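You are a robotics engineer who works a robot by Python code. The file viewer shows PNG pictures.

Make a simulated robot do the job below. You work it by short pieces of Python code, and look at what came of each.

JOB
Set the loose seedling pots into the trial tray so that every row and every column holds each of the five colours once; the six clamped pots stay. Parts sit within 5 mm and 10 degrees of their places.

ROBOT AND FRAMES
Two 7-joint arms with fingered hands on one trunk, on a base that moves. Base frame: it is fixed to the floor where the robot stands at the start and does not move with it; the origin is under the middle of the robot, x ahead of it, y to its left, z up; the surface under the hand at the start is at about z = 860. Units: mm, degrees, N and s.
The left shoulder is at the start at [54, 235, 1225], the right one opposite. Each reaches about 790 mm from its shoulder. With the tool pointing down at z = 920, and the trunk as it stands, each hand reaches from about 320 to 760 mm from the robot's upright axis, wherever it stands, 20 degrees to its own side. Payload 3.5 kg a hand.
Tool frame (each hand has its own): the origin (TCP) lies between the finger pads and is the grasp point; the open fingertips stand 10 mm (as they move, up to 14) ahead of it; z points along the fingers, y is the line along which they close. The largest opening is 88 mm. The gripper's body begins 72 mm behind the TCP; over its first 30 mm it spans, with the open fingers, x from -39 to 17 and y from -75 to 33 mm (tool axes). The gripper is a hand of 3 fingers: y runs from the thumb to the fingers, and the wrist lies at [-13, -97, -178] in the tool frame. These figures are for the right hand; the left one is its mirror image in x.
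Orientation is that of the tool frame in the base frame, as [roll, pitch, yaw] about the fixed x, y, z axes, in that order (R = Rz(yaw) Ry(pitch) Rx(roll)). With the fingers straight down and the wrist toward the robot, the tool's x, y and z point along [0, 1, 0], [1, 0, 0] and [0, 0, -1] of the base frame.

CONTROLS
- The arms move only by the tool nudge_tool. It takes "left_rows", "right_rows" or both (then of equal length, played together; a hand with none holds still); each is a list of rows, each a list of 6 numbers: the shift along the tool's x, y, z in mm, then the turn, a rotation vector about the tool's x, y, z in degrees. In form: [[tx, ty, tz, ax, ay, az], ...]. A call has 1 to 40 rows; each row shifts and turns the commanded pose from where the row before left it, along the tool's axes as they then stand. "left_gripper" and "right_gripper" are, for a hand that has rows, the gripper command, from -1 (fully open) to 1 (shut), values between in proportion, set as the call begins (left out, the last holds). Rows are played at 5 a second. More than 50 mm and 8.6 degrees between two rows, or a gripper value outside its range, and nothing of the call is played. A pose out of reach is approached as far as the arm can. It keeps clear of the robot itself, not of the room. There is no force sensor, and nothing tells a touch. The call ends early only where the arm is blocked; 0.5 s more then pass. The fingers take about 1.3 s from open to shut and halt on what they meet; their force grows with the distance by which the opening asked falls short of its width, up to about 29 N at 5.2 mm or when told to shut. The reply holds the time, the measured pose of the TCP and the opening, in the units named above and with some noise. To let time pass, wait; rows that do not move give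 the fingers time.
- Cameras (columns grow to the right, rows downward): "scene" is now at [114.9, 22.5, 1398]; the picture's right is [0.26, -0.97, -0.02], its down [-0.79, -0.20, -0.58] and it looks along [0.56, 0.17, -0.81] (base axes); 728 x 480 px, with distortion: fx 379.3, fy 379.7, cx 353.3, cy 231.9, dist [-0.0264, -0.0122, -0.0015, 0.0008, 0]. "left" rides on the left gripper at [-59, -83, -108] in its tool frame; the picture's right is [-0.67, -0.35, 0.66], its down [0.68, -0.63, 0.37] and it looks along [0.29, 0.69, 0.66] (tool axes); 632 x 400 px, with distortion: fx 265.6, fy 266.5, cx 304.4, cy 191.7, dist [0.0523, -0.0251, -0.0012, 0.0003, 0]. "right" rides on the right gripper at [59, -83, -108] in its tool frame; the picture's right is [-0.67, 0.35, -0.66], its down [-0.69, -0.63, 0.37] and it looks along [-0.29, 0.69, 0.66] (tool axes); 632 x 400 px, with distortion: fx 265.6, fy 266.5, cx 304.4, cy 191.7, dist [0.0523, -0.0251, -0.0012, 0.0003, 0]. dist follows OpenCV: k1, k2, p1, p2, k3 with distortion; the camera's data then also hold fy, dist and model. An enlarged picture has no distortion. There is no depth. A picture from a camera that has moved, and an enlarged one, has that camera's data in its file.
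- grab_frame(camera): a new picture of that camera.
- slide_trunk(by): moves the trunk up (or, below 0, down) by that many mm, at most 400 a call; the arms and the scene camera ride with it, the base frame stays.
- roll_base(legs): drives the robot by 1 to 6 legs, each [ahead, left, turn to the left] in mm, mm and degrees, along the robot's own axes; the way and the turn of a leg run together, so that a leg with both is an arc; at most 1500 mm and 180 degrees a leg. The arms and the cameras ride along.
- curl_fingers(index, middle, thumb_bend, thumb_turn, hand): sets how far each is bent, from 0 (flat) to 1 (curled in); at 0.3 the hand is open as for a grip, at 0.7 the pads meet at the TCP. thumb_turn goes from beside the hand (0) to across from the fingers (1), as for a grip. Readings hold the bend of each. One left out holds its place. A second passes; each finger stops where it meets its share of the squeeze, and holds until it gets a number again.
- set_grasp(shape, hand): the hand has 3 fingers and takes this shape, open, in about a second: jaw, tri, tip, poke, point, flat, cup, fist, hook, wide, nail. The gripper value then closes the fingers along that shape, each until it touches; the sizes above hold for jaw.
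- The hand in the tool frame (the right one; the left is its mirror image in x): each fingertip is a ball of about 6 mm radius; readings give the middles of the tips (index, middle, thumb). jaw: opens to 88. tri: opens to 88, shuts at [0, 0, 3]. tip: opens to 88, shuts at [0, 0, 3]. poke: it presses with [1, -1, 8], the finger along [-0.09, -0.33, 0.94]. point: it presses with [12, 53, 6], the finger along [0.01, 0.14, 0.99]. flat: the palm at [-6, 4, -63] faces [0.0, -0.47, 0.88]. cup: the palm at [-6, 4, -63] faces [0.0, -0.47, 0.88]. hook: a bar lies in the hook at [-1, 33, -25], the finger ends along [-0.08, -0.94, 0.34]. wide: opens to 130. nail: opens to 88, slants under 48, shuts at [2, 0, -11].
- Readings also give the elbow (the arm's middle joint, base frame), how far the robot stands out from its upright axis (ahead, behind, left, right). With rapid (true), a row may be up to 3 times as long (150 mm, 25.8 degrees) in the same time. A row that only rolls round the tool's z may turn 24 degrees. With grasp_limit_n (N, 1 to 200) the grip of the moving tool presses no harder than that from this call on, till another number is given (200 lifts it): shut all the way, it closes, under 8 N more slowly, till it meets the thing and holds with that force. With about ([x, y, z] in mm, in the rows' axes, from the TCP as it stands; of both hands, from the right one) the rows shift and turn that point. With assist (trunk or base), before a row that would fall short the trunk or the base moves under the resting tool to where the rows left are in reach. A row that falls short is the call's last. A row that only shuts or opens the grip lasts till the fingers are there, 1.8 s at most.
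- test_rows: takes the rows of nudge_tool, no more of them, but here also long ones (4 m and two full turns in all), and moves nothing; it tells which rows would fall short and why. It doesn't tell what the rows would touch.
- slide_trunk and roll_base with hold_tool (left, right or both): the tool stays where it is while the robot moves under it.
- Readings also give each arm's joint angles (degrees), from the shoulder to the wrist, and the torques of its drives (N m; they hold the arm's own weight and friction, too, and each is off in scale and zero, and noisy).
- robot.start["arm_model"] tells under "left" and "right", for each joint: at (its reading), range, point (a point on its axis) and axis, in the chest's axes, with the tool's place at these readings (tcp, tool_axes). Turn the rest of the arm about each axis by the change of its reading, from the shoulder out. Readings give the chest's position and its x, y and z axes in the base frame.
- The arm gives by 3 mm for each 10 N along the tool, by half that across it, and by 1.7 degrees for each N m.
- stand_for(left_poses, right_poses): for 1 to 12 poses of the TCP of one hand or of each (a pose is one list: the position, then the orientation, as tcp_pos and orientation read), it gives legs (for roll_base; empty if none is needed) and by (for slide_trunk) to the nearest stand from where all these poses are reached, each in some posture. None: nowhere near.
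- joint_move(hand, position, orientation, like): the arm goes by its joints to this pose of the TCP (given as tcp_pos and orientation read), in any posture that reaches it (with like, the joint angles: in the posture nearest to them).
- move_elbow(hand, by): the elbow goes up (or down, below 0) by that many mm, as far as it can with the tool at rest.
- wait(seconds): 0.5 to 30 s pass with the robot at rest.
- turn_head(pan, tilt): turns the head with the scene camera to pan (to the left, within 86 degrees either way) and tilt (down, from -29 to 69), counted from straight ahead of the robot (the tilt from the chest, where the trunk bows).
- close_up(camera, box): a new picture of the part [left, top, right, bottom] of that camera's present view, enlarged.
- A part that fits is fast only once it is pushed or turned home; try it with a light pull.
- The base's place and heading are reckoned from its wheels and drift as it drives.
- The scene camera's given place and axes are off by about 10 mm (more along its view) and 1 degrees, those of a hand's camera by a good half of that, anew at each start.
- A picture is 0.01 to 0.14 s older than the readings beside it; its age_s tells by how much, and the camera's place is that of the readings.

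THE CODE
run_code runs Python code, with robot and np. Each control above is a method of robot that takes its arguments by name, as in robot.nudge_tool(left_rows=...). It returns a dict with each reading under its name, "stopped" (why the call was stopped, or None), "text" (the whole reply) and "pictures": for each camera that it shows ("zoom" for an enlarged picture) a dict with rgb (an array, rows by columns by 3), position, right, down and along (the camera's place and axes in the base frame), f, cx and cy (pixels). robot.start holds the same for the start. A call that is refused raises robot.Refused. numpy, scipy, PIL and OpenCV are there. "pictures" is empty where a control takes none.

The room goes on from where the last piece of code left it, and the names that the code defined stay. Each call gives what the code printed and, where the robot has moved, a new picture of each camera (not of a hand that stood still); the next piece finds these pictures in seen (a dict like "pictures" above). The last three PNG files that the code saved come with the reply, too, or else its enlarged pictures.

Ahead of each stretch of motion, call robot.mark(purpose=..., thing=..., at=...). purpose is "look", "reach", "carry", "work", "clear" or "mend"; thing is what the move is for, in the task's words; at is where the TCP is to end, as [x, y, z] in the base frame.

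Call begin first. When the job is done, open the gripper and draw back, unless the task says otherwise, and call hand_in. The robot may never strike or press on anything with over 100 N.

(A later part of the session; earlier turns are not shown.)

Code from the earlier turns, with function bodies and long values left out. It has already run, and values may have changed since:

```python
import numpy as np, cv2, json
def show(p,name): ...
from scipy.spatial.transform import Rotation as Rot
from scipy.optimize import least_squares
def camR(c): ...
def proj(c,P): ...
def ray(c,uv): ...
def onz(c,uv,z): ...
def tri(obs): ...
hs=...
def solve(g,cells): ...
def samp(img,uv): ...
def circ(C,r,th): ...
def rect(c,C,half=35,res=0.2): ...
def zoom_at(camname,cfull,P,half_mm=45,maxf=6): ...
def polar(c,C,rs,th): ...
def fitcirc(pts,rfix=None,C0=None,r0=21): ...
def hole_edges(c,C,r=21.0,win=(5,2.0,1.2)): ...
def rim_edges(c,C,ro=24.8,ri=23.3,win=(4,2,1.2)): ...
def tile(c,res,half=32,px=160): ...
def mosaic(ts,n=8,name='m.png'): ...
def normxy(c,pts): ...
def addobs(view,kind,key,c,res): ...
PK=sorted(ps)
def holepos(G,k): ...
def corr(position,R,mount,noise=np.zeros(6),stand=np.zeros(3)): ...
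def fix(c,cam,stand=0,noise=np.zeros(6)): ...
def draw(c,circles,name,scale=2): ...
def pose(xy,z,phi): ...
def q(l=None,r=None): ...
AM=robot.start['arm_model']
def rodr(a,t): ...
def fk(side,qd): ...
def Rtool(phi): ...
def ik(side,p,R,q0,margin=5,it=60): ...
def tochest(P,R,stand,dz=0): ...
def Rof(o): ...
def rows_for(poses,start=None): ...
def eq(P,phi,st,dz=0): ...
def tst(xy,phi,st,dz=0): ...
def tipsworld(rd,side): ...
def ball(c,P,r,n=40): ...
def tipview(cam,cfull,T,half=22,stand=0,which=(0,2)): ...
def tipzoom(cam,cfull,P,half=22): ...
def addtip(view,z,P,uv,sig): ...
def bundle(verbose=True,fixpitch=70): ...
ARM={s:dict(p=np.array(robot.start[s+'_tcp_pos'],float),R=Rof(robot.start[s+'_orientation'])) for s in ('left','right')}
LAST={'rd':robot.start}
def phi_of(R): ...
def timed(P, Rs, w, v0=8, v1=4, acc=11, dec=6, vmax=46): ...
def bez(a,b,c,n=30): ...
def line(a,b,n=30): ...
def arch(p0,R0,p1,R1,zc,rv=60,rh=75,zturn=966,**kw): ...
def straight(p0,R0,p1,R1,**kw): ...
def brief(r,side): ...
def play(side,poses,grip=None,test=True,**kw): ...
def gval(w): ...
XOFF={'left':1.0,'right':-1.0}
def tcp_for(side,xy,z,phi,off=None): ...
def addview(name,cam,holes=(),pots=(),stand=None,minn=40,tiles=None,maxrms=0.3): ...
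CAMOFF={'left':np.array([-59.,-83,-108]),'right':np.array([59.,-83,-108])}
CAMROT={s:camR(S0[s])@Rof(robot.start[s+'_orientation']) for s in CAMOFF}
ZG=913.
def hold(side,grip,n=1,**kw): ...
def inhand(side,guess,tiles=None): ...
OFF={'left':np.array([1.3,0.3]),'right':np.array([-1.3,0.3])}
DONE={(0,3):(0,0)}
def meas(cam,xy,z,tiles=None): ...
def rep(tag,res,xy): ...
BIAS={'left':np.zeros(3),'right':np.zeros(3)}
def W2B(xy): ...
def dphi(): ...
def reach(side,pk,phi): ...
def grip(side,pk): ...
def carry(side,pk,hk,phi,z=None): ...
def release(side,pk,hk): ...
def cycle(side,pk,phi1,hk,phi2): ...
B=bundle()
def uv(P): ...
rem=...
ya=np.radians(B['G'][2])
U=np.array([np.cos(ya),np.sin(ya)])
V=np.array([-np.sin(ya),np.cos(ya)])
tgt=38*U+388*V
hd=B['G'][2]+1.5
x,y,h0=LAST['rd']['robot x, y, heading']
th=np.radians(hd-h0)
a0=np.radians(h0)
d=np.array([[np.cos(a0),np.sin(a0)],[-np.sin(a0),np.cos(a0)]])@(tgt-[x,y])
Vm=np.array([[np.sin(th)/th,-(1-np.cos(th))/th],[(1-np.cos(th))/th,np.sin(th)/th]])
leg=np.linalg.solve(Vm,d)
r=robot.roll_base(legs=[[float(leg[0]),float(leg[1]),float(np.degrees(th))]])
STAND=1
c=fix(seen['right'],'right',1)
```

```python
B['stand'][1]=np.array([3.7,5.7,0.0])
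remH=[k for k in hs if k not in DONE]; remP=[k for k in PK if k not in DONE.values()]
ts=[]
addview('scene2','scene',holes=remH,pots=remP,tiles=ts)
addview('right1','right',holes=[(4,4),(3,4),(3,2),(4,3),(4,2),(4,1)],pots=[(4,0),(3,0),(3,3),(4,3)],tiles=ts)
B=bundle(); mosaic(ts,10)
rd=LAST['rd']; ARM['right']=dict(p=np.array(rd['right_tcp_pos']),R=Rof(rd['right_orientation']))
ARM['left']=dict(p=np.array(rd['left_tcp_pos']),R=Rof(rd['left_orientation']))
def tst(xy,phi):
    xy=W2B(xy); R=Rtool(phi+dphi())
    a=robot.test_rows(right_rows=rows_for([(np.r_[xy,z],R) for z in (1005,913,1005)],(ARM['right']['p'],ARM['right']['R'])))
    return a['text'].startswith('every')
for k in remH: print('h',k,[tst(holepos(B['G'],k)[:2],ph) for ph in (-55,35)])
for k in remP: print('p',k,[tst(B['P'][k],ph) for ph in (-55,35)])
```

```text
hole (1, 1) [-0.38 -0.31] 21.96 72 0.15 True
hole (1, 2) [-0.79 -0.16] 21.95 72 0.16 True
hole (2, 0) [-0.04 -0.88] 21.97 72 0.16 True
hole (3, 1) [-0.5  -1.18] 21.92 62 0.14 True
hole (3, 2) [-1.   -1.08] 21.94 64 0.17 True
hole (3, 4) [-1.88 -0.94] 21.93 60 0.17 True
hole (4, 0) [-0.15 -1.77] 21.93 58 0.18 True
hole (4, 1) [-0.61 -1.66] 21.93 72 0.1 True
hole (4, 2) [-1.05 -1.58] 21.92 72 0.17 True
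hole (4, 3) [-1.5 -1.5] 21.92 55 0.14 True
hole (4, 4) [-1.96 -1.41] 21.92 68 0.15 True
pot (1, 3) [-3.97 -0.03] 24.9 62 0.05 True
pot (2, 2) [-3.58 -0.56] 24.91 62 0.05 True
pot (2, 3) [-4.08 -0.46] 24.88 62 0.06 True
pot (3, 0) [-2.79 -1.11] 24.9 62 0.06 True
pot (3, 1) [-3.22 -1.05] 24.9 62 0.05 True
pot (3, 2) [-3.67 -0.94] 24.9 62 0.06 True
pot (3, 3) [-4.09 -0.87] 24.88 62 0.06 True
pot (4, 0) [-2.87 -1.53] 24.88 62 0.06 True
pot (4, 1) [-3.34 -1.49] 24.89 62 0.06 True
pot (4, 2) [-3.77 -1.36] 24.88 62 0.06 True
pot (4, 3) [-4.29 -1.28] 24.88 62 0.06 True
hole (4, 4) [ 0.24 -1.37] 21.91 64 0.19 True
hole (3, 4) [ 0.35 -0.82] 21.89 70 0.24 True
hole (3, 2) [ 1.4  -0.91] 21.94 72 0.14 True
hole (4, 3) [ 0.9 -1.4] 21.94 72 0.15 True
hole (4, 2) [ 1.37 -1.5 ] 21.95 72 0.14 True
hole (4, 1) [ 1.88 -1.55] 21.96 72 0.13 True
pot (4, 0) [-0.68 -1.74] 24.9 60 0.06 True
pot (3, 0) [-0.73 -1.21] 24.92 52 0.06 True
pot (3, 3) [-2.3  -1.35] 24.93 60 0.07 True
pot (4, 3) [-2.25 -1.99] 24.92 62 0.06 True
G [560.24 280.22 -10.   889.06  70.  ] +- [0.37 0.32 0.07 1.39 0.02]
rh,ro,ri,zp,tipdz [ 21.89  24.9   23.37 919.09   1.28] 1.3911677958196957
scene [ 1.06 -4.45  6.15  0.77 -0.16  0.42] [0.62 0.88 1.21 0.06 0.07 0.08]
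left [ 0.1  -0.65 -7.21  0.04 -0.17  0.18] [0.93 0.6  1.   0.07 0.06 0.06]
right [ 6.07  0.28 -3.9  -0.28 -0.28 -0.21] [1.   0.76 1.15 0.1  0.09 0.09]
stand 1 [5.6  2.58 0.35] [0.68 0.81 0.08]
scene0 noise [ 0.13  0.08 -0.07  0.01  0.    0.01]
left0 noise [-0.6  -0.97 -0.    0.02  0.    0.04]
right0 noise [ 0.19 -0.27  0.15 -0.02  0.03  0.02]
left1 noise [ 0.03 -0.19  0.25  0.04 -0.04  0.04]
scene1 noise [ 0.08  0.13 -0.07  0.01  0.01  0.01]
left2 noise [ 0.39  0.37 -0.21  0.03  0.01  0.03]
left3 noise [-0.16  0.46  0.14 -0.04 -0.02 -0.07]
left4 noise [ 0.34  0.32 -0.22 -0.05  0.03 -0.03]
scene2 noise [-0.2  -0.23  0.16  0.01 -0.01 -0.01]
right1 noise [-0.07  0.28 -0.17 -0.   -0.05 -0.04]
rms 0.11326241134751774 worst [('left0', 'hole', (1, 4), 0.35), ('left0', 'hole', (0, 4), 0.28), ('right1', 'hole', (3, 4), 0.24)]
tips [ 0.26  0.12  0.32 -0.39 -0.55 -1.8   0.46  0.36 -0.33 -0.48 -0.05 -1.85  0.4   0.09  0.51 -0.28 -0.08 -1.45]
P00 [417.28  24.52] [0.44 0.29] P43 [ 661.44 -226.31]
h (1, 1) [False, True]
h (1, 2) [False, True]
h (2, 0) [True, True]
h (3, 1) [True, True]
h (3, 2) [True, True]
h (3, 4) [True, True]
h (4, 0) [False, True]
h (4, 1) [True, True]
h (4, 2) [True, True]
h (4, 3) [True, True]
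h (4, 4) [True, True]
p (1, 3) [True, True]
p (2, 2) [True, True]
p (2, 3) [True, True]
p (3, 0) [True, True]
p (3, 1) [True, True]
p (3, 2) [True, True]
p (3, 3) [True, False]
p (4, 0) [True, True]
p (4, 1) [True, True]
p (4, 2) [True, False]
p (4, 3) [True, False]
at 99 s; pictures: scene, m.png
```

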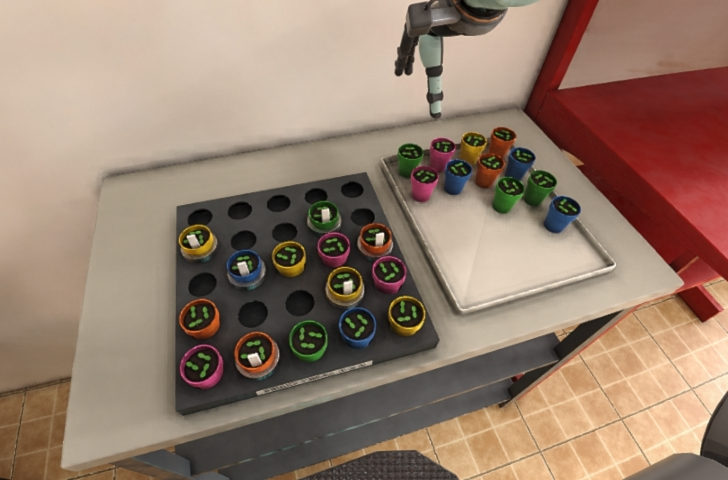

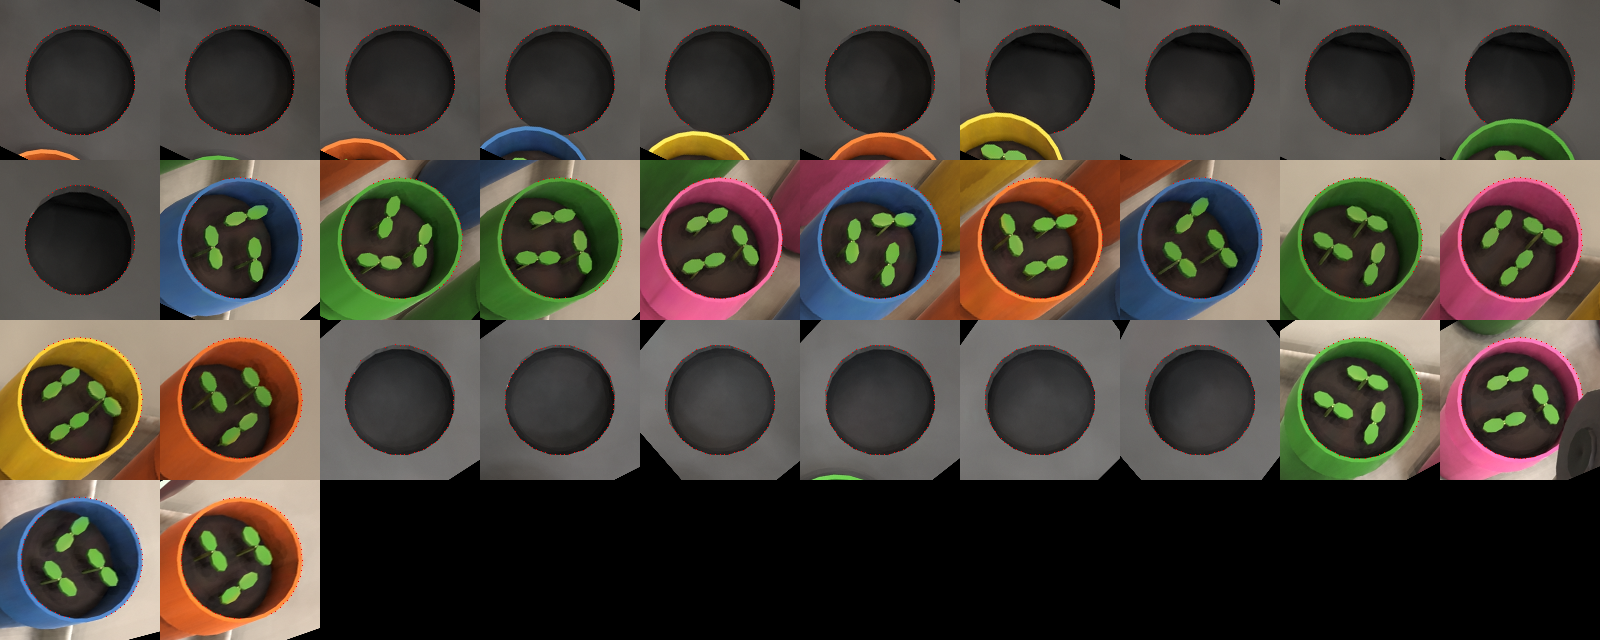

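```python
OFF['right']=np.array([-1.3,0.8])
a=ARM['right']; pk=(3,0)
p,R=tcp_for('right',W2B(B['P'][pk]),ZG,35+dphi(),OFF['right'])
P=np.vstack([bez(a['p'],np.r_[p[:2],1060],np.r_[p[:2],960],60),line(np.r_[p[:2],960],p)[1:]])
s=np.r_[0,np.cumsum(np.linalg.norm(np.diff(P,axis=0),axis=1))]; w=np.clip(s/(s[-1]-65),0,1)
robot.mark(purpose='reach',thing='pink seedling pot',at=[float(v) for v in p])
r=play('right',timed(P,(a['R'],R),w),grip=gval(68))
print(r['right_joint angles'],r['right_elbow'],r['right_fingertips'])
ts=[]
addview('right2','right',holes=[(4,4),(3,4),(4,3)],pots=[(3,0),(4,0),(4,1),(3,1)],tiles=ts,minn=35)
B=bundle(); mosaic(ts,8)
```

```text
t=102.0 right at [615.8, -16.7, 913.5] err [-1.89 -2.98  0.5 ] rot [-0.    0.    0.05] w=67.2 stopped=None
[76.4, 69.1, -94.9, 75.7, 137.6, -35.3, -34.1] [285.7, -104.2, 1222.1] [[5.1, 39.6, 2.8], [-9.1, 40.2, 2.8], [0.3, -40.8, 3.2]]
hole (4, 4) [1.87 2.36] 22.17 72 0.1 True
hole (3, 4) [1.06 2.54] 22.2 70 0.11 True
hole (4, 3) [2.06 3.22] 22.16 56 0.11 True
pot (3, 0) [1.65 0.83] 25.26 45 0.08 True
pot (4, 0) none
pot (4, 1) [ 2.33 -0.3 ] 25.15 60 0.06 True
pot (3, 1) [ 1.4  -0.14] 25.21 39 0.06 True
G [560.16 280.18 -10.01 889.3   69.99] +- [0.36 0.3  0.06 1.37 0.02]
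rh,ro,ri,zp,tipdz [ 21.89  24.89  23.37 919.32   1.2 ] 1.37675905644316
scene [ 1.02 -4.48  5.95  0.77 -0.16  0.42] [0.6  0.88 1.18 0.06 0.07 0.08]
left [ 0.   -0.73 -7.41  0.04 -0.17  0.19] [0.92 0.59 0.98 0.07 0.06 0.06]
right [ 5.66  0.68 -3.88 -0.28 -0.26 -0.21] [0.96 0.7  1.07 0.08 0.07 0.08]
stand 1 [5.64 2.42 0.34] [0.53 0.74 0.07]
scene0 noise [ 0.14  0.06 -0.05  0.01  0.    0.01]
left0 noise [-0.59 -0.94 -0.01  0.02  0.    0.04]
right0 noise [ 0.46 -0.5  -0.07  0.    0.03  0.03]
left1 noise [ 0.04 -0.21  0.26  0.04 -0.03  0.04]
scene1 noise [ 0.09  0.1  -0.05  0.01  0.01  0.01]
left2 noise [ 0.4   0.36 -0.22  0.03  0.01  0.03]
left3 noise [-0.17  0.42  0.15 -0.04 -0.01 -0.07]
left4 noise [ 0.31  0.35 -0.23 -0.05  0.03 -0.03]
scene2 noise [-0.22 -0.19  0.11  0.   -0.02 -0.01]
right1 noise [ 0.15  0.01 -0.54  0.02 -0.05 -0.03]
right2 noise [-0.49  0.5   0.59 -0.05 -0.   -0.03]
rms 0.11272108843537415 worst [('left0', 'hole', (1, 4), 0.35), ('left0', 'hole', (0, 4), 0.28), ('right1', 'hole', (3, 4), 0.24)]
tips [ 0.31  0.15  0.37 -0.37 -0.53 -1.85  0.55  0.22 -0.24 -0.62  0.13 -2.06  0.4   0.18  0.52 -0.19 -0.06 -1.38]
P00 [417.2   24.51] [0.39 0.28] P43 [ 661.31 -226.3 ]
at 102 s; pictures: scene, right, m.png
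```

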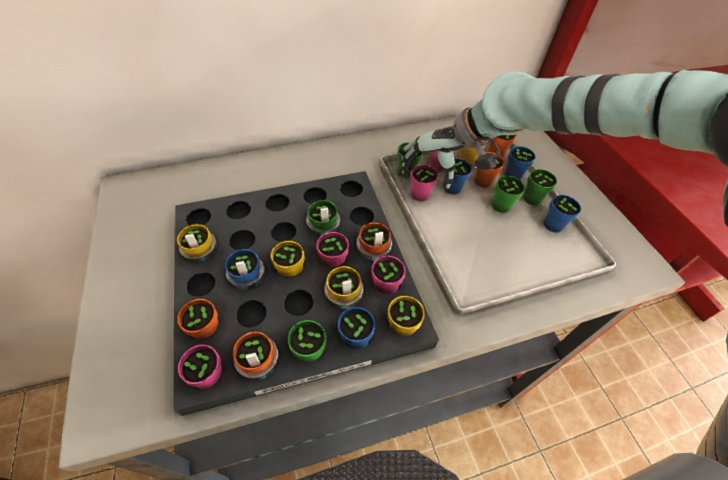

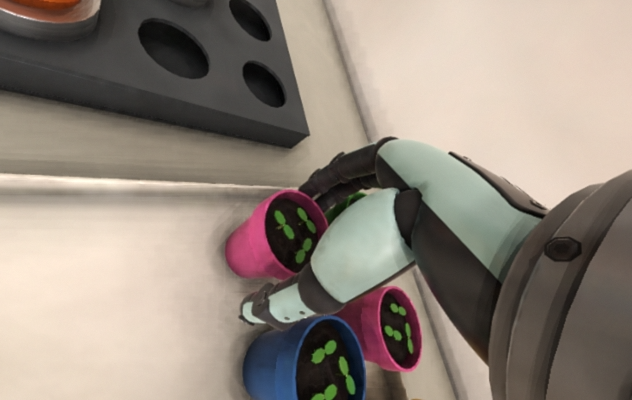

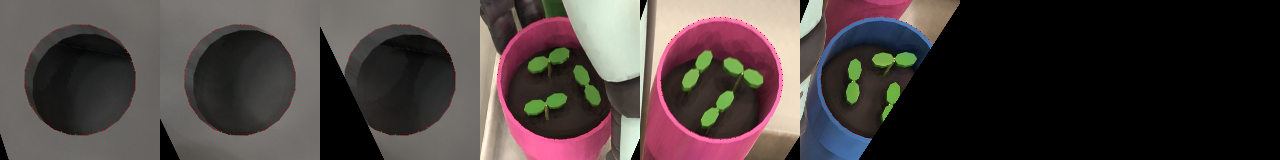

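```python
def camtcp(side):
    c=robot.grab_frame(camera=side)['pictures'][side]
    R=camR(c).T@CAMROT[side]
    return c['position']-R@CAMOFF[side]
rd=LAST['rd']; ct=camtcp('right'); print(ct,rd['right_tcp_pos'])
m=0.5*(ct+np.array(rd['right_tcp_pos']))
ARM['right']['p']=np.r_[m[:2],ARM['right']['p'][2]]
pk=(3,0); p,R=tcp_for('right',W2B(B['P'][pk]),ZG,35+dphi(),OFF['right'])
r=play('right',[(p,R)]*7,grip=1.0,grasp_limit_n=10,test=False)
TS=[]
rep('gripped',meas('right',B['P'][pk],B['zp'],TS),B['P'][pk]); rep('scene',meas('scene',B['P'][pk],B['zp'],TS),B['P'][pk])
print(r['right_fingertips'],camtcp('right'))
assert 41<r['right_width']<51
hk=(3,1)
carry('right',pk,hk,35,z=915.3)
print(camtcp('right'))
release('right',pk,hk); mosaic(TS,6)
```

```text
[615.69 -16.17 915.06] [615.8, -16.7, 913.5]
t=103.7 right at [617.7, -12.8, 914.1] err [0.15 0.73 1.1 ] rot [-0.    0.    0.04] w=42.5 stopped=None
   gripped d=[ 0.07 -0.36] r=24.94 n=38 rms=0.16
   scene d=[-1.88 -1.52] r=24.73 n=62 rms=0.12
[[4.7, 27.5, 2.7], [-9.1, 26.2, 2.9], [0.7, -29.9, 1.9]] [618.66 -13.14 914.92]
t=108.0 right at [637.1, 331.1, 917.2] err [ 0.89 -0.22  1.9 ] rot [ 0.2  -0.11  0.04] w=42.0 stopped=None
[636.75 332.42 916.71]
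   seated d=[-1.5  -0.35] r=25.12 n=37 rms=0.12
t=109.2 right at [637.0, 331.0, 917.4] err [ 0.79 -0.32  2.1 ] rot [ 0.14 -0.03  0.04] w=69.7 stopped=None
   released d=[-2.16  0.29] r=24.63 n=43 rms=0.11
   released, scene d=[-2.05 -1.61] r=24.94 n=30 rms=0.05
at 109 s; pictures: scene, right, m.png
```

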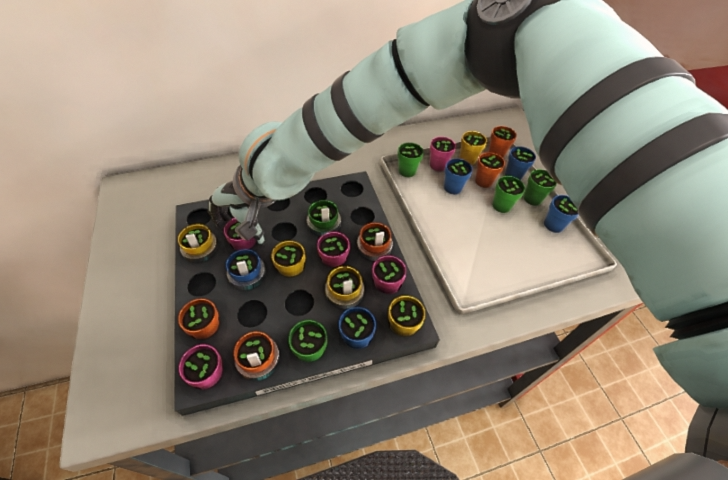

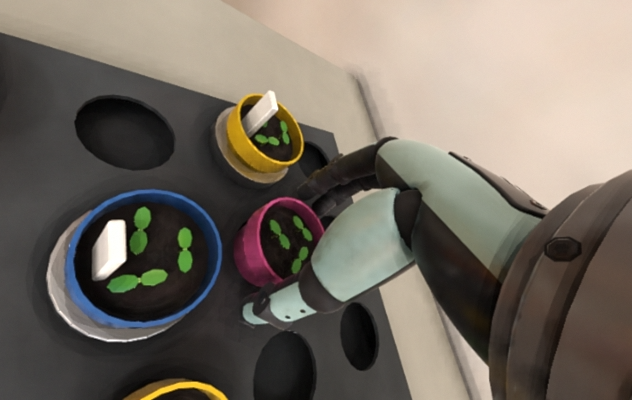

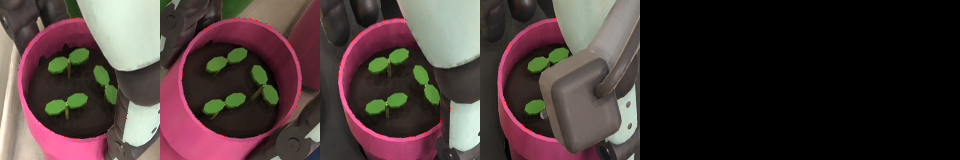

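```python
addview('right3','right',holes=[(2,0),(3,2),(4,2)],minn=35)
B=bundle(verbose=False); print(B['stand'][1],B['mount']['right'])
OFF['right']=np.array([-1.3,-0.2])
TS=[]
cycle('right',(3,1),35,(4,0),35)
print(LAST['rd']['right_joint angles'])
cycle('right',(2,2),35,(2,0),35)
print(LAST['rd']['right_joint angles'])
mosaic(TS,6)
```

```text
hole (2, 0) [0.24 0.8 ] 21.76 72 0.11 True
hole (3, 2) [-0.23  1.89] 21.75 46 0.14 True
hole (4, 2) [-0.88  1.98] 21.67 71 0.13 True
[5.72 2.02 0.35] [ 5.71  0.67 -4.47 -0.32 -0.23 -0.21]
== B (3, 1) -> (4, 0)
t=113.5 right at [606.4, -81.3, 914.9] err [-0.35  0.53  1.9 ] rot [ 0.28 -0.05  0.05] w=70.3 stopped=None
   before grip d=[-1.12  0.44] r=24.55 n=42 rms=0.11
t=115.2 right at [606.4, -81.3, 914.9] err [-0.35  0.53  1.9 ] rot [ 0.28 -0.05  0.05] w=49.6 stopped=None
   gripped None
t=120.3 right at [718.4, 388.5, 919.4] err [-0.06  0.17  3.36] rot [ 0.25 -0.19  0.05] w=33.6 stopped=None
   seated None
Traceback (most recent call last):
  File "code35", line 6, in <module>
    cycle('right',(3,1),35,(4,0),35)
    ~~~~~^^^^^^^^^^^^^^^^^^^^^^^^^^^
  File "code26", line 8, in cycle
    carry(side,pk,hk,phi2,z=z); release(side,pk,hk)
                                ~~~~~~~^^^^^^^^^^^^
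  File "code23", line 39, in release
    if not 40<r[side+'_width']<51: raise RuntimeError('grip lost')
                                   ^^^^^^^^^^^^^^^^^^^^^^^^^^^^^^^
RuntimeError: grip lost
at 120 s; pictures: scene, right, 1300_zoom.png, 1303_zoom.png, 1307_zoom.png
```

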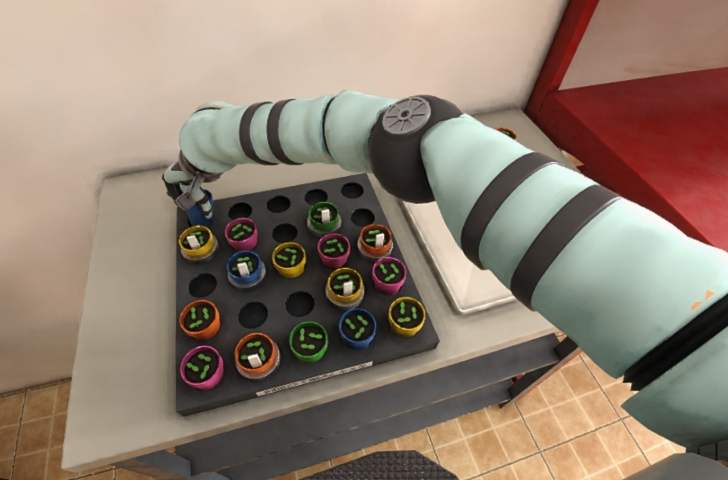

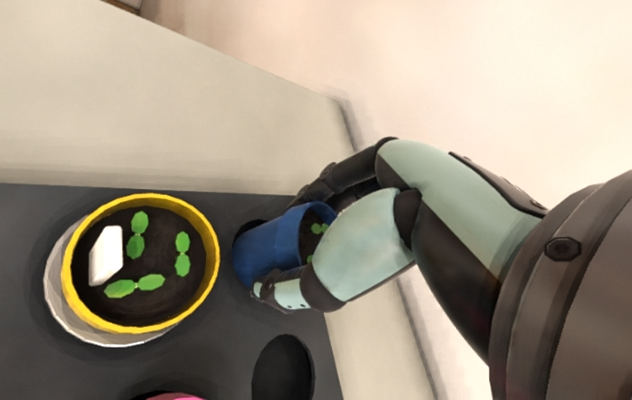

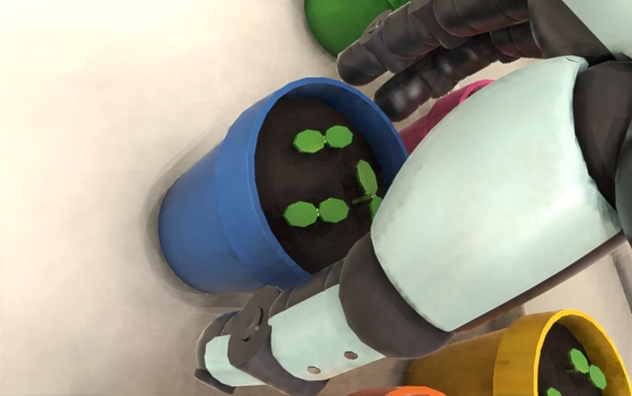

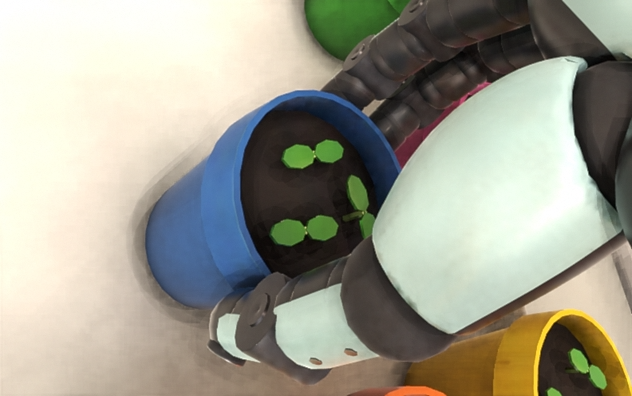

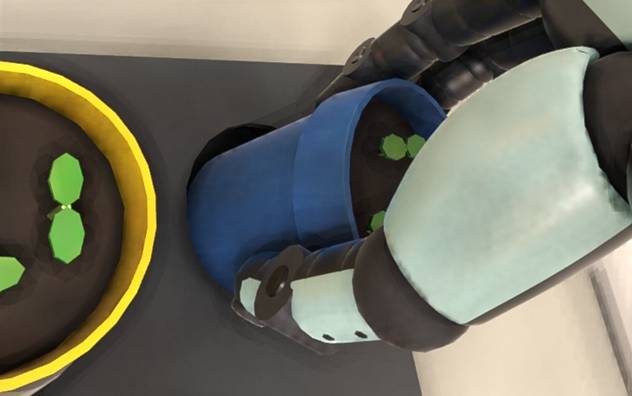

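```python
rd=LAST['rd']; print(rd['text'])
Hh=holepos(B['G'],(4,0))
cs=fix(robot.grab_frame(camera='scene')['pictures']['scene'],'scene',1); cr=fix(robot.grab_frame(camera='right')['pictures']['right'],'right',1)
zs=fix(zoom_at('scene',cs,Hh+[0,0,25],half_mm=65),'scene',1)
zr=fix(robot.close_up(camera='right',box=[215,170,375,320])['pictures']['zoom'],'right',1)
draw(zs,[(Hh,21.9,(255,0,0))],'z1.png'); draw(zr,[(Hh,21.9,(255,0,0))],'z2.png')
```

```text
clock: 120.3
left_tcp_pos: [568.9, 674.0, 1119.1]
left_orientation: [180.0, 0.1, 97.1]
left_width: 69.9
left_shape: jaw
left_bend: [0.38, 0.39, 0.39, 0.99]
left_fingertips: [[-4.7, 39.4, 5.0], [8.6, 39.9, 4.2], [0.1, -41.3, 3.7]]
left_joint angles: [40.2, 93.8, -19.2, 127.8, 100.4, -97.2, 93.7]
left_joint torques: [6.87, 8.02, 4.82, -1.38, -0.28, 0.09, -0.15]
left_elbow: [288.3, 892.6, 1253.7]
right_tcp_pos: [718.4, 388.5, 919.4]
right_orientation: [179.7, -0.1, 124.7]
right_width: 33.6
right_shape: jaw
right_bend: [0.58, 0.57, 0.52, 1.0]
right_fingertips: [[5.4, 18.8, 4.7], [-10.1, 20.7, 1.1], [-0.1, -29.5, 2.6]]
right_joint angles: [91.8, 9.9, -99.4, 41.9, 111.2, -37.1, 17.8]
right_joint torques: [13.4, 4.87, 3.81, -0.62, 0.2, -0.05, 0.0]
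right_elbow: [414.8, 172.7, 1193.5]
right joints allow a turn about the tool's z of: [60.0, -20.0]
trunk travel left (down, up): [-288.0, 167.0]
robot x, y, heading: [96.1, 387.0, -7.9]
stands out: [667.0, 230.0, 599.0, 305.0]
chest position: [92.6, 389.8, 1214.0]
chest axes: [[0.9873, -0.1388, -0.0775], [0.139, 0.9903, -0.0018], [0.077, -0.009, 0.997]]
head pan, tilt: [-17.9, 48.0]
at 120 s; pictures: z1.png, z2.png
```

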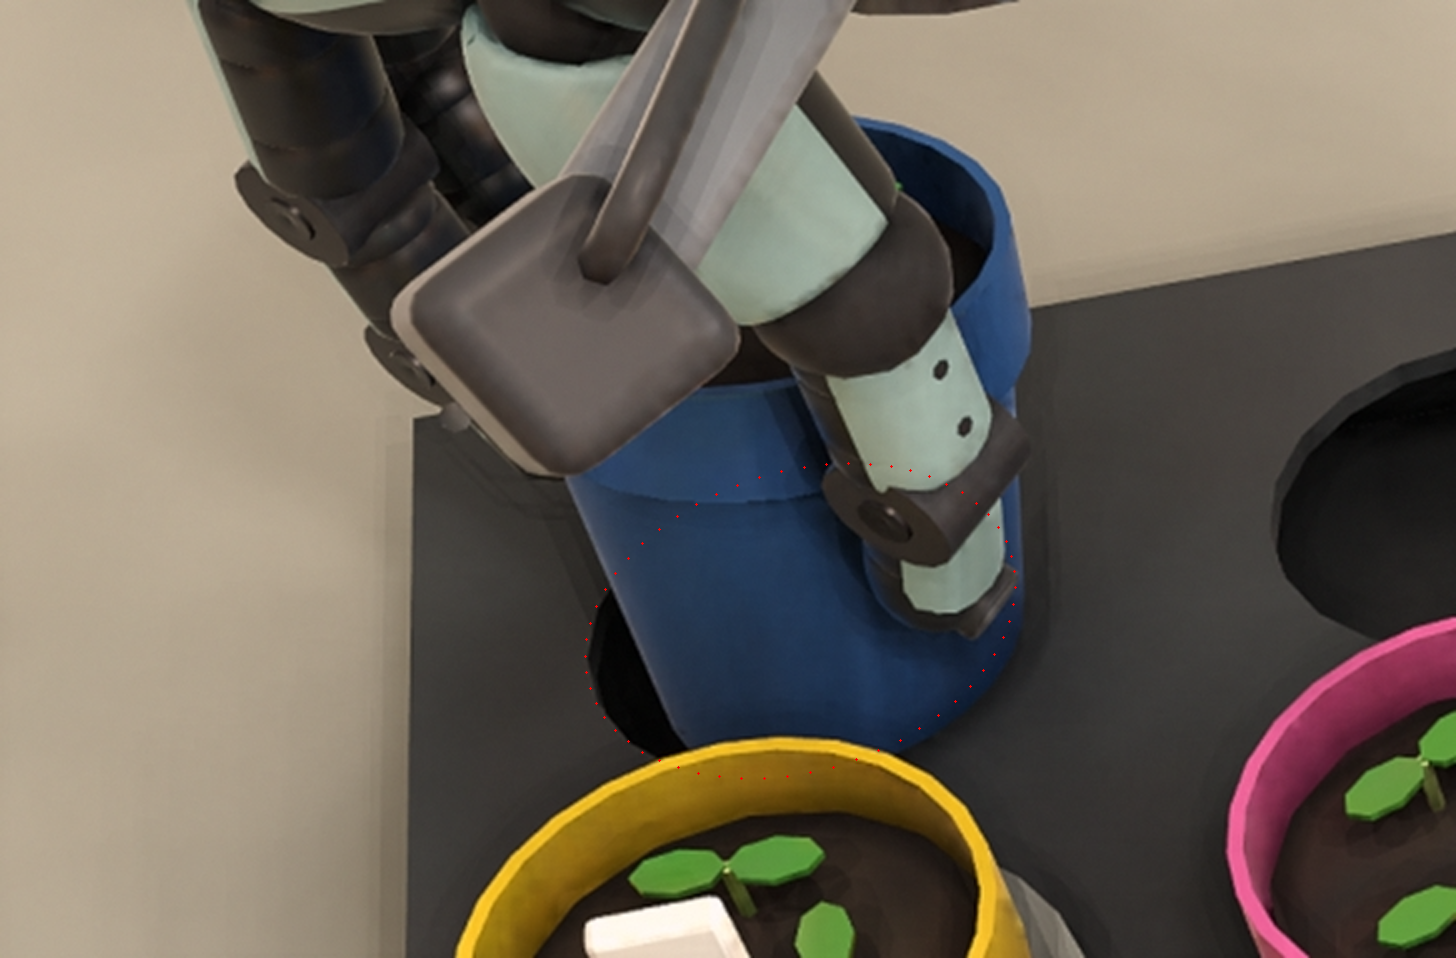

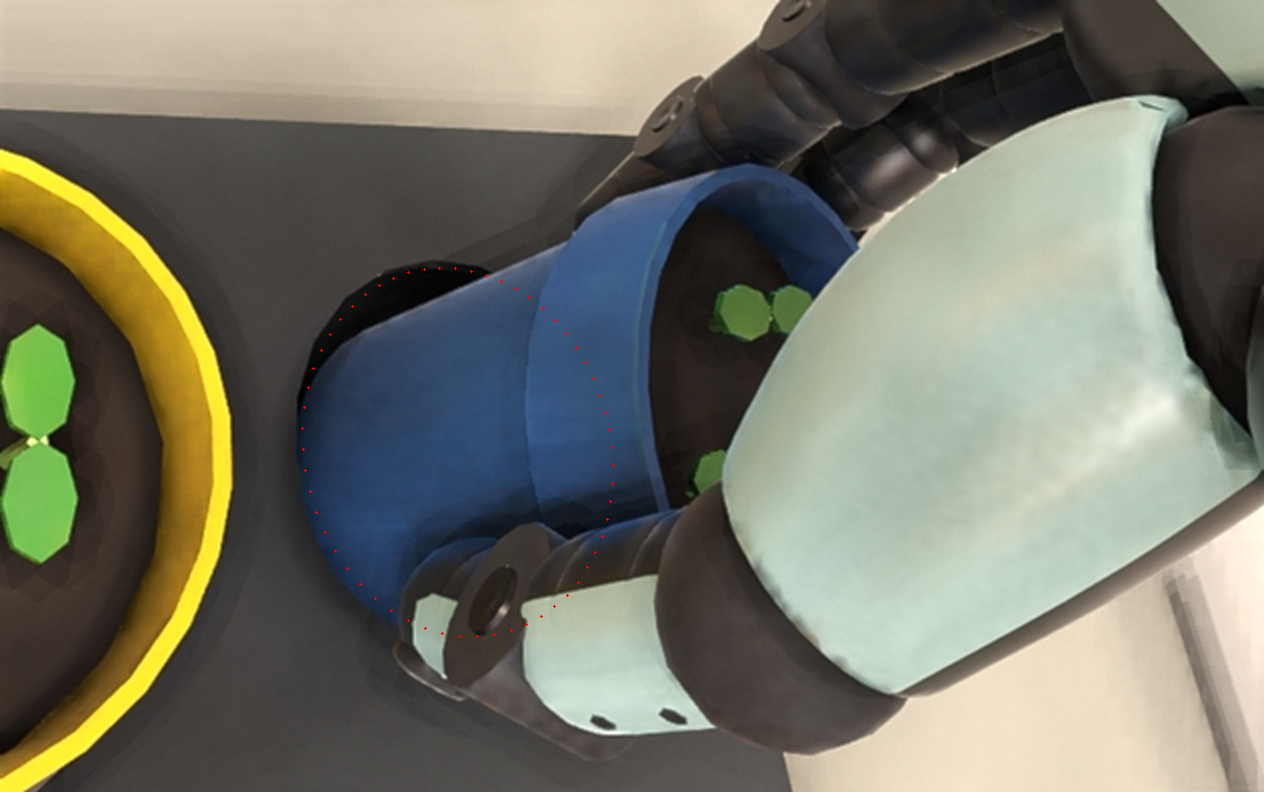

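```python
ob=[(zr,55,24.9,[(640,350),(642,430),(655,505),(660,255),(690,200),(750,165),(800,185),(855,245)]),(zr,41.5,24.6,[(527,380),(530,470),(545,290),(572,238)]),(zr,0,18,[(300,440),(310,520),(345,580),(390,620),(315,372),(355,335)]),
(zs,55,24.9,[(860,118),(930,135),(985,175),(1008,230),(750,390)]),(zs,41.5,24.6,[(650,493),(740,502),(820,493),(1030,340)]),(zs,0,18,[(905,750),(960,720),(1005,675),(1023,620)])]
def potres(x,ob):
    n=Rot.from_rotvec(np.radians([x[3],x[4],0])).apply([0,0,1]); out=[]
    for c,h,r,pts in ob:
        C=x[:3]+h*n; d=ray(c,np.array(pts)/2.-0.25); q=c['position']+d*(((C-c['position'])@n)/(d@n))[:,None]
        out.append(np.linalg.norm(q-C,axis=1)-r)
    return np.concatenate(out)
for name,o in (('both',ob),('hand',ob[:3]),('scene',ob[3:])):
    s=least_squares(lambda x:np.r_[potres(x,o),(x[2]-Hh[2])/3],np.r_[Hh,0,0],args=(),loss='soft_l1',f_scale=0.5)
    print(name,s.x[:3]-Hh,s.x[3:],np.abs(s.fun).mean())
```

```text
both [-4.26 -0.48 -4.12] [9.09 7.26] 0.6281823269703685
hand [-2.77  0.08 -7.4 ] [9.07 8.47] 0.41291746765209736
scene [-5.19 -1.17 -2.21] [8.92 6.59] 0.7237823510713125
at 120 s; pictures: none, as the robot has not moved
```

```python
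a=ARM['right']
act=np.array(LAST['rd']['right_tcp_pos'])
bot=np.r_[W2B(Hh[:2]+[-4.0,-1.5]),Hh[2]-1]      # pot base centre now, base frame
Q=Rot.from_rotvec(np.radians([-8.3,-6.5,0]))
newbot=np.r_[W2B(Hh[:2]),Hh[2]+5]
p1=a['p'].copy(); p1[2]=act[2]+3
R2=Q.as_matrix()@a['R']; p2=newbot+Q.apply(act-bot)
poses=[(p1,a['R'])]+straight(p1,a['R'],p2,R2,v0=2,v1=2,acc=1,dec=1,vmax=3)
print(len(poses),p2-a['p'])
robot.mark(purpose='mend',thing='blue seedling pot caught on the edge of its hole',at=[float(v) for v in p2])
r=play('right',poses); print(r['right_fingertips'])
cs=fix(robot.grab_frame(camera='scene')['pictures']['scene'],'scene',1)
zs=fix(zoom_at('scene',cs,Hh+[0,0,25],half_mm=65),'scene',1)
zr=fix(robot.close_up(camera='right',box=[215,170,375,320])['pictures']['zoom'],'right',1)
cc=[(Hh,21.9,(255,0,0)),(Hh+[0,0,5],18,(255,255,0)),(Hh+[0,0,60],24.9,(255,255,255)),(Hh+[0,0,46.5],24.6,(0,255,0))]
draw(zs,cc,'z1.png'); draw(zr,cc,'z2.png')
```

```text
4 [0.45 6.1  8.81]
t=121.4 right at [718.2, 395.4, 928.2] err [-0.72  0.96  3.35] rot [0.19 0.29 0.19] w=34.2 stopped=None
[[5.3, 18.4, 3.7], [-10.1, 20.7, 1.1], [1.2, -28.5, 2.7]]
at 121 s; pictures: scene, right, z1.png, z2.png
```

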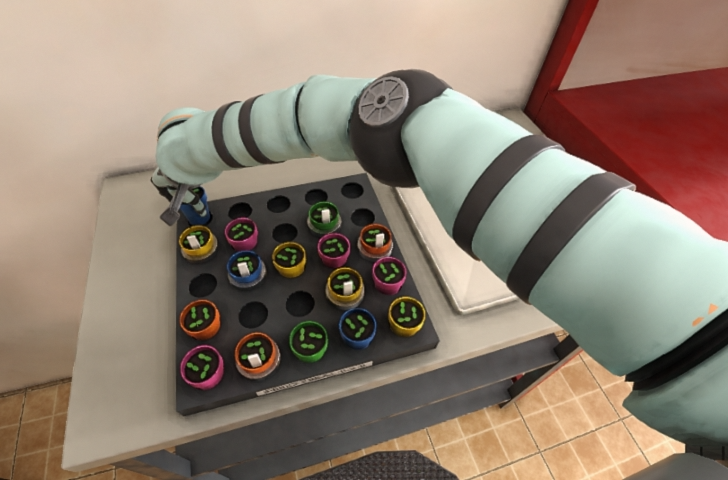

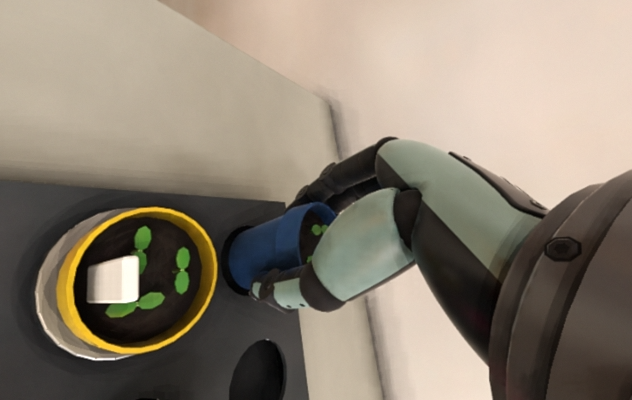

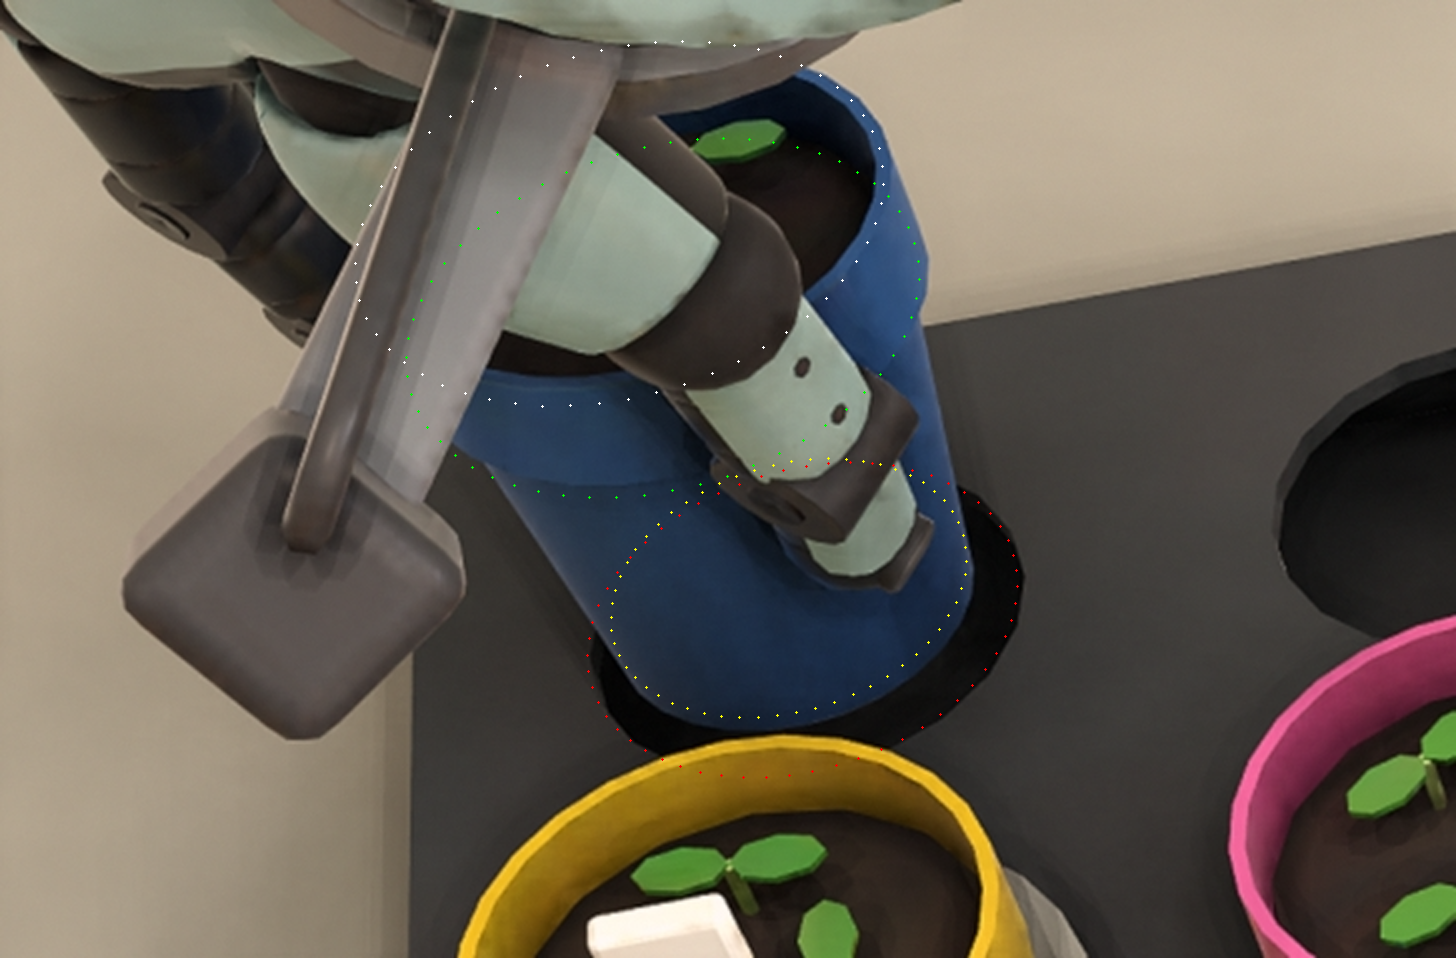

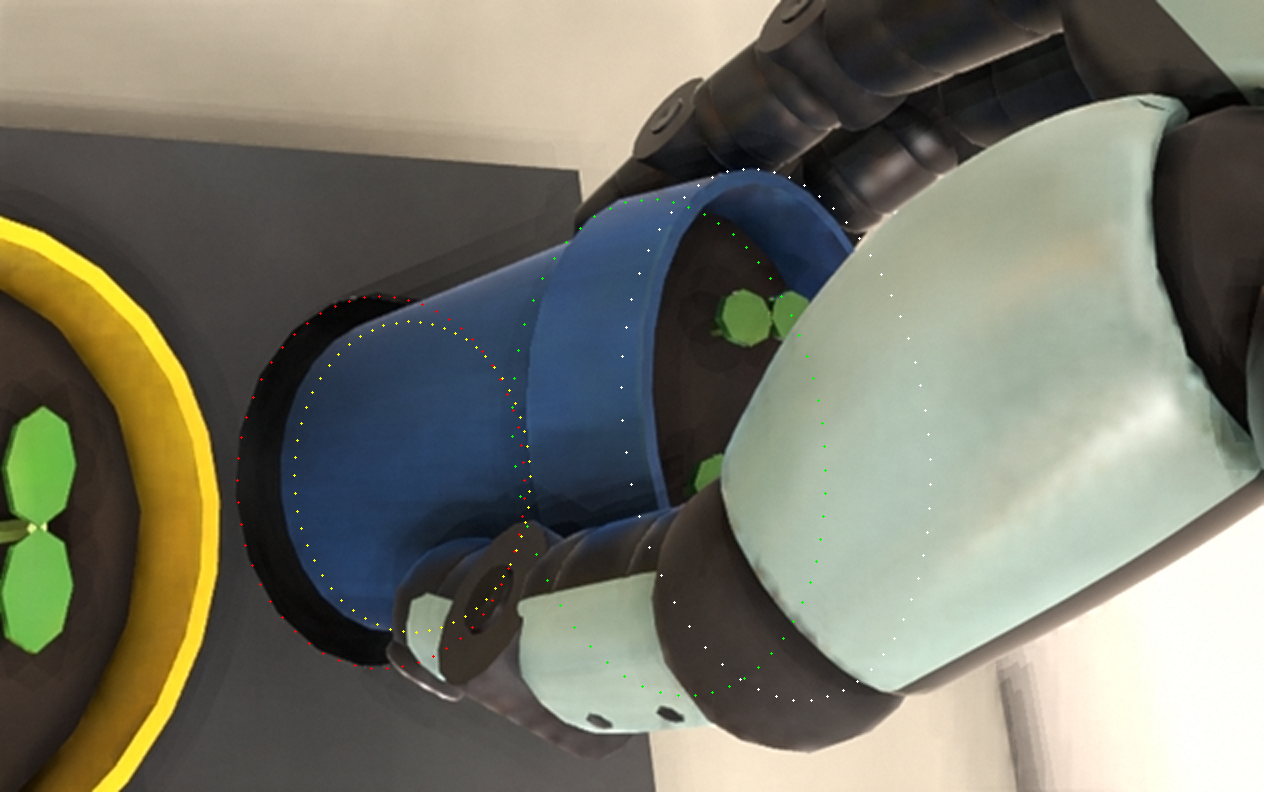

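```python
a=ARM['right']; p=a['p']+[0,0,-23.5]
robot.mark(purpose='mend',thing='blue seedling pot into its hole',at=[float(v) for v in p])
r=play('right',straight(a['p'],a['R'],p,a['R'],v0=4,v1=3,acc=3,dec=2)); print(r['right_fingertips'])
TS=[]
rep('scene',meas('scene',Hh[:2],B['zp']+5,TS),Hh[:2])
show(robot.close_up(camera='right',box=[215,170,375,320])['pictures']['zoom'],'z1.png')
assert abs(r['right_tcp_pos'][2]-(928.2-23.5))<2.5 and 31<r['right_width']<38
robot.mark(purpose='clear',thing='blue seedling pot',at=[float(v) for v in p])
r=hold('right',gval(68)); print(r['right_fingertips']); DONE[(4,0)]=(3,1)
rep('right',meas('right',Hh[:2],B['zp']+2,TS),Hh[:2]); rep('scene',meas('scene',Hh[:2],B['zp']+2,TS),Hh[:2])
show(robot.close_up(camera='right',box=[215,170,375,320])['pictures']['zoom'],'z2.png')
show(zoom_at('scene',cs,Hh+[0,0,25],half_mm=65),'z3.png')
```

```text
t=122.8 right at [717.7, 395.0, 905.3] err [-1.22  0.56  3.95] rot [ 0.03 -0.18  0.14] w=34.2 stopped=None
[[5.3, 18.4, 3.7], [-10.1, 20.7, 1.1], [-1.5, -28.7, 2.8]]
   scene None
t=124.3 right at [717.6, 395.1, 905.5] err [-1.32  0.66  4.15] rot [ 0.03 -0.18  0.14] w=66.8 stopped=None
[[4.9, 40.2, 4.0], [-9.9, 38.9, 3.0], [0.2, -41.2, 1.6]]
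   right d=[-0.89 -0.52] r=25.00 n=28 rms=0.08
   scene None
at 124 s; pictures: scene, right, z1.png, z2.png, z3.png
```

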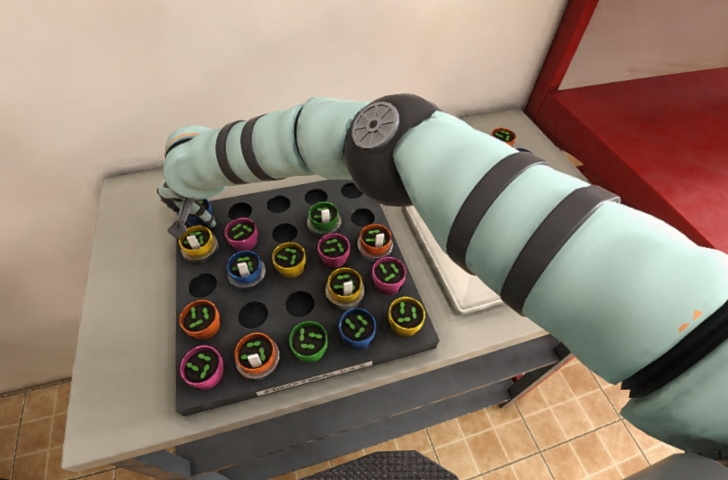

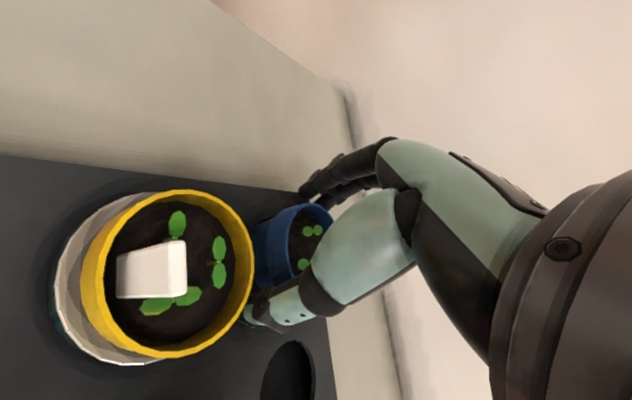

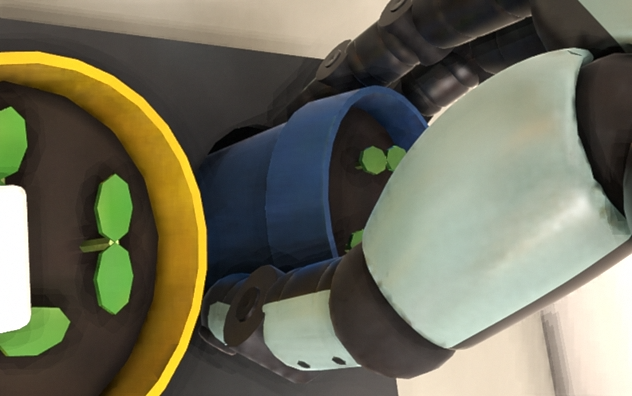

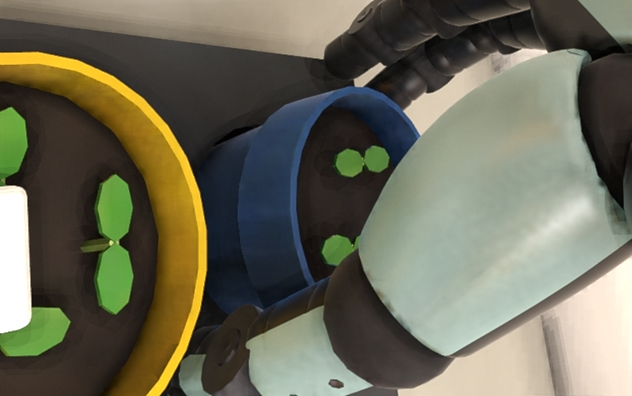

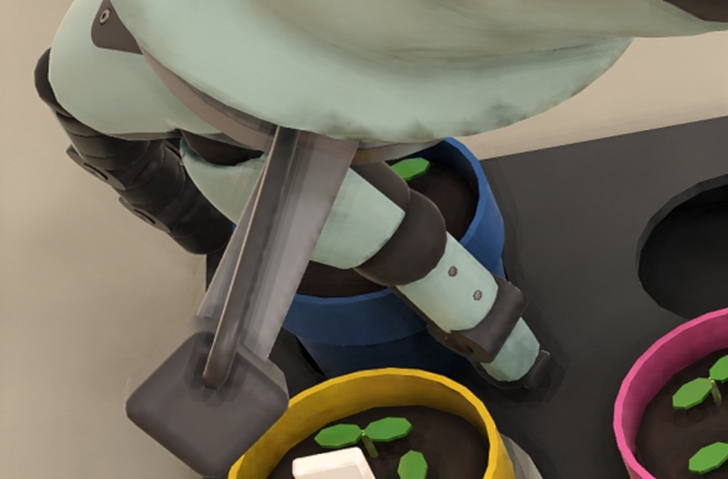

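```python
def tool_offset(side,pk,tiles=None):
    rd=LAST['rd']; T=np.array(rd[side+'_fingertips'])
    cf=robot.grab_frame(camera=side)['pictures'][side]
    Rt=camR(cf).T@CAMROT[side]; pt=cf['position']-Rt@CAMOFF[side]   # tool pose that goes with this picture
    s=B['stand'].get(STAND,np.zeros(3)); Rz=Rot.from_euler('z',s[2],degrees=True).as_matrix()
    Rw=Rz@Rt; pw=Rz@pt+np.r_[s[:2],0]
    yg=(T[2,1]+0.5*(T[0,1]+T[1,1])+1)/2
    best=None
    for dy in (1.0,-2.5,4):
        g=pw+Rw@[XOFF[side],yg+dy,0]
        res=meas(side,g[:2],pw[2]+5.0)
        if res is not None and abs(res['r']-24.9)<0.9 and (best is None or res['n']>best['n']): best=res
        if best is not None and best['n']>=37: break
    if best is None: return None,yg
    cp_=fix(cf,side,STAND)['position']; C=cp_+(best['C']-cp_)*24.9/best['r']
    return Rw.T@(C-pw),yg
def grip(side,pk):
    xy=B['P'][pk]; res=meas(side,xy,B['zp']); rep('before grip',res,xy)
    rd=LAST['rd']; e=np.array(rd[side+'_tcp_pos'])-ARM[side]['p']
    if np.linalg.norm(e[:2])>3.5 or abs(e[2])>3.2: raise RuntimeError('hand off its aim')
    if res is None or np.linalg.norm(res['C'][:2]-xy)>4.5: raise RuntimeError('pot not where expected')
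    r=hold(side,1.0,grasp_limit_n=12)
    off,yg=tool_offset(side,pk); print('   in hand',off,'finger mid',round(yg,1),r[side+'_fingertips'])
    if off is None or not 39<r[side+'_width']<47 or np.linalg.norm(off[:2]-[XOFF[side],0])>3.2: raise RuntimeError('grip unusual')
    return off
BIAS['right']=np.array([0,0,-0.7])
reach('right',(2,2),35)
off=grip('right',(2,2))
print(camtcp('right'))
show(robot.close_up(camera='right',box=[200,160,375,330])['pictures']['zoom'],'z1.png')
cs=fix(robot.grab_frame(camera='scene')['pictures']['scene'],'scene',1)
for hk in [(4,0),(3,1),(2,2),(0,0)]: rep(str(hk),meas('scene',holepos(B['G'],hk)[:2],B['zp']+2),holepos(B['G'],hk)[:2])
show(zoom_at('scene',cs,Hh+[0,0,25],half_mm=65),'z3.png')
```

```text
t=128.8 right at [524.6, -139.9, 913.9] err [-1.77 -0.32  1.6 ] rot [ 0.2  -0.11  0.05] w=66.4 stopped=None
   before grip d=[-1.73 -0.77] r=24.48 n=42 rms=0.08
t=130.9 right at [525.6, -139.8, 913.8] err [-0.77 -0.22  1.5 ] rot [ 0.2  -0.11  0.05] w=43.1 stopped=None
   in hand [-2.46  1.22 -4.49] finger mid 0.5 [[5.5, 27.3, 3.3], [-9.8, 28.6, 2.3], [-0.6, -28.0, 2.1]]
[ 525.99 -138.51  913.94]
   (4, 0) d=[-2.06 -1.  ] r=24.87 n=61 rms=0.05
   (3, 1) d=[-2.07 -1.59] r=24.87 n=62 rms=0.06
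   (2, 2) d=[-1.43  1.27] r=24.92 n=60 rms=0.06
   (0, 0) d=[-0.81 -1.9 ] r=24.89 n=62 rms=0.06
at 131 s; pictures: scene, right, z1.png, z3.png
```

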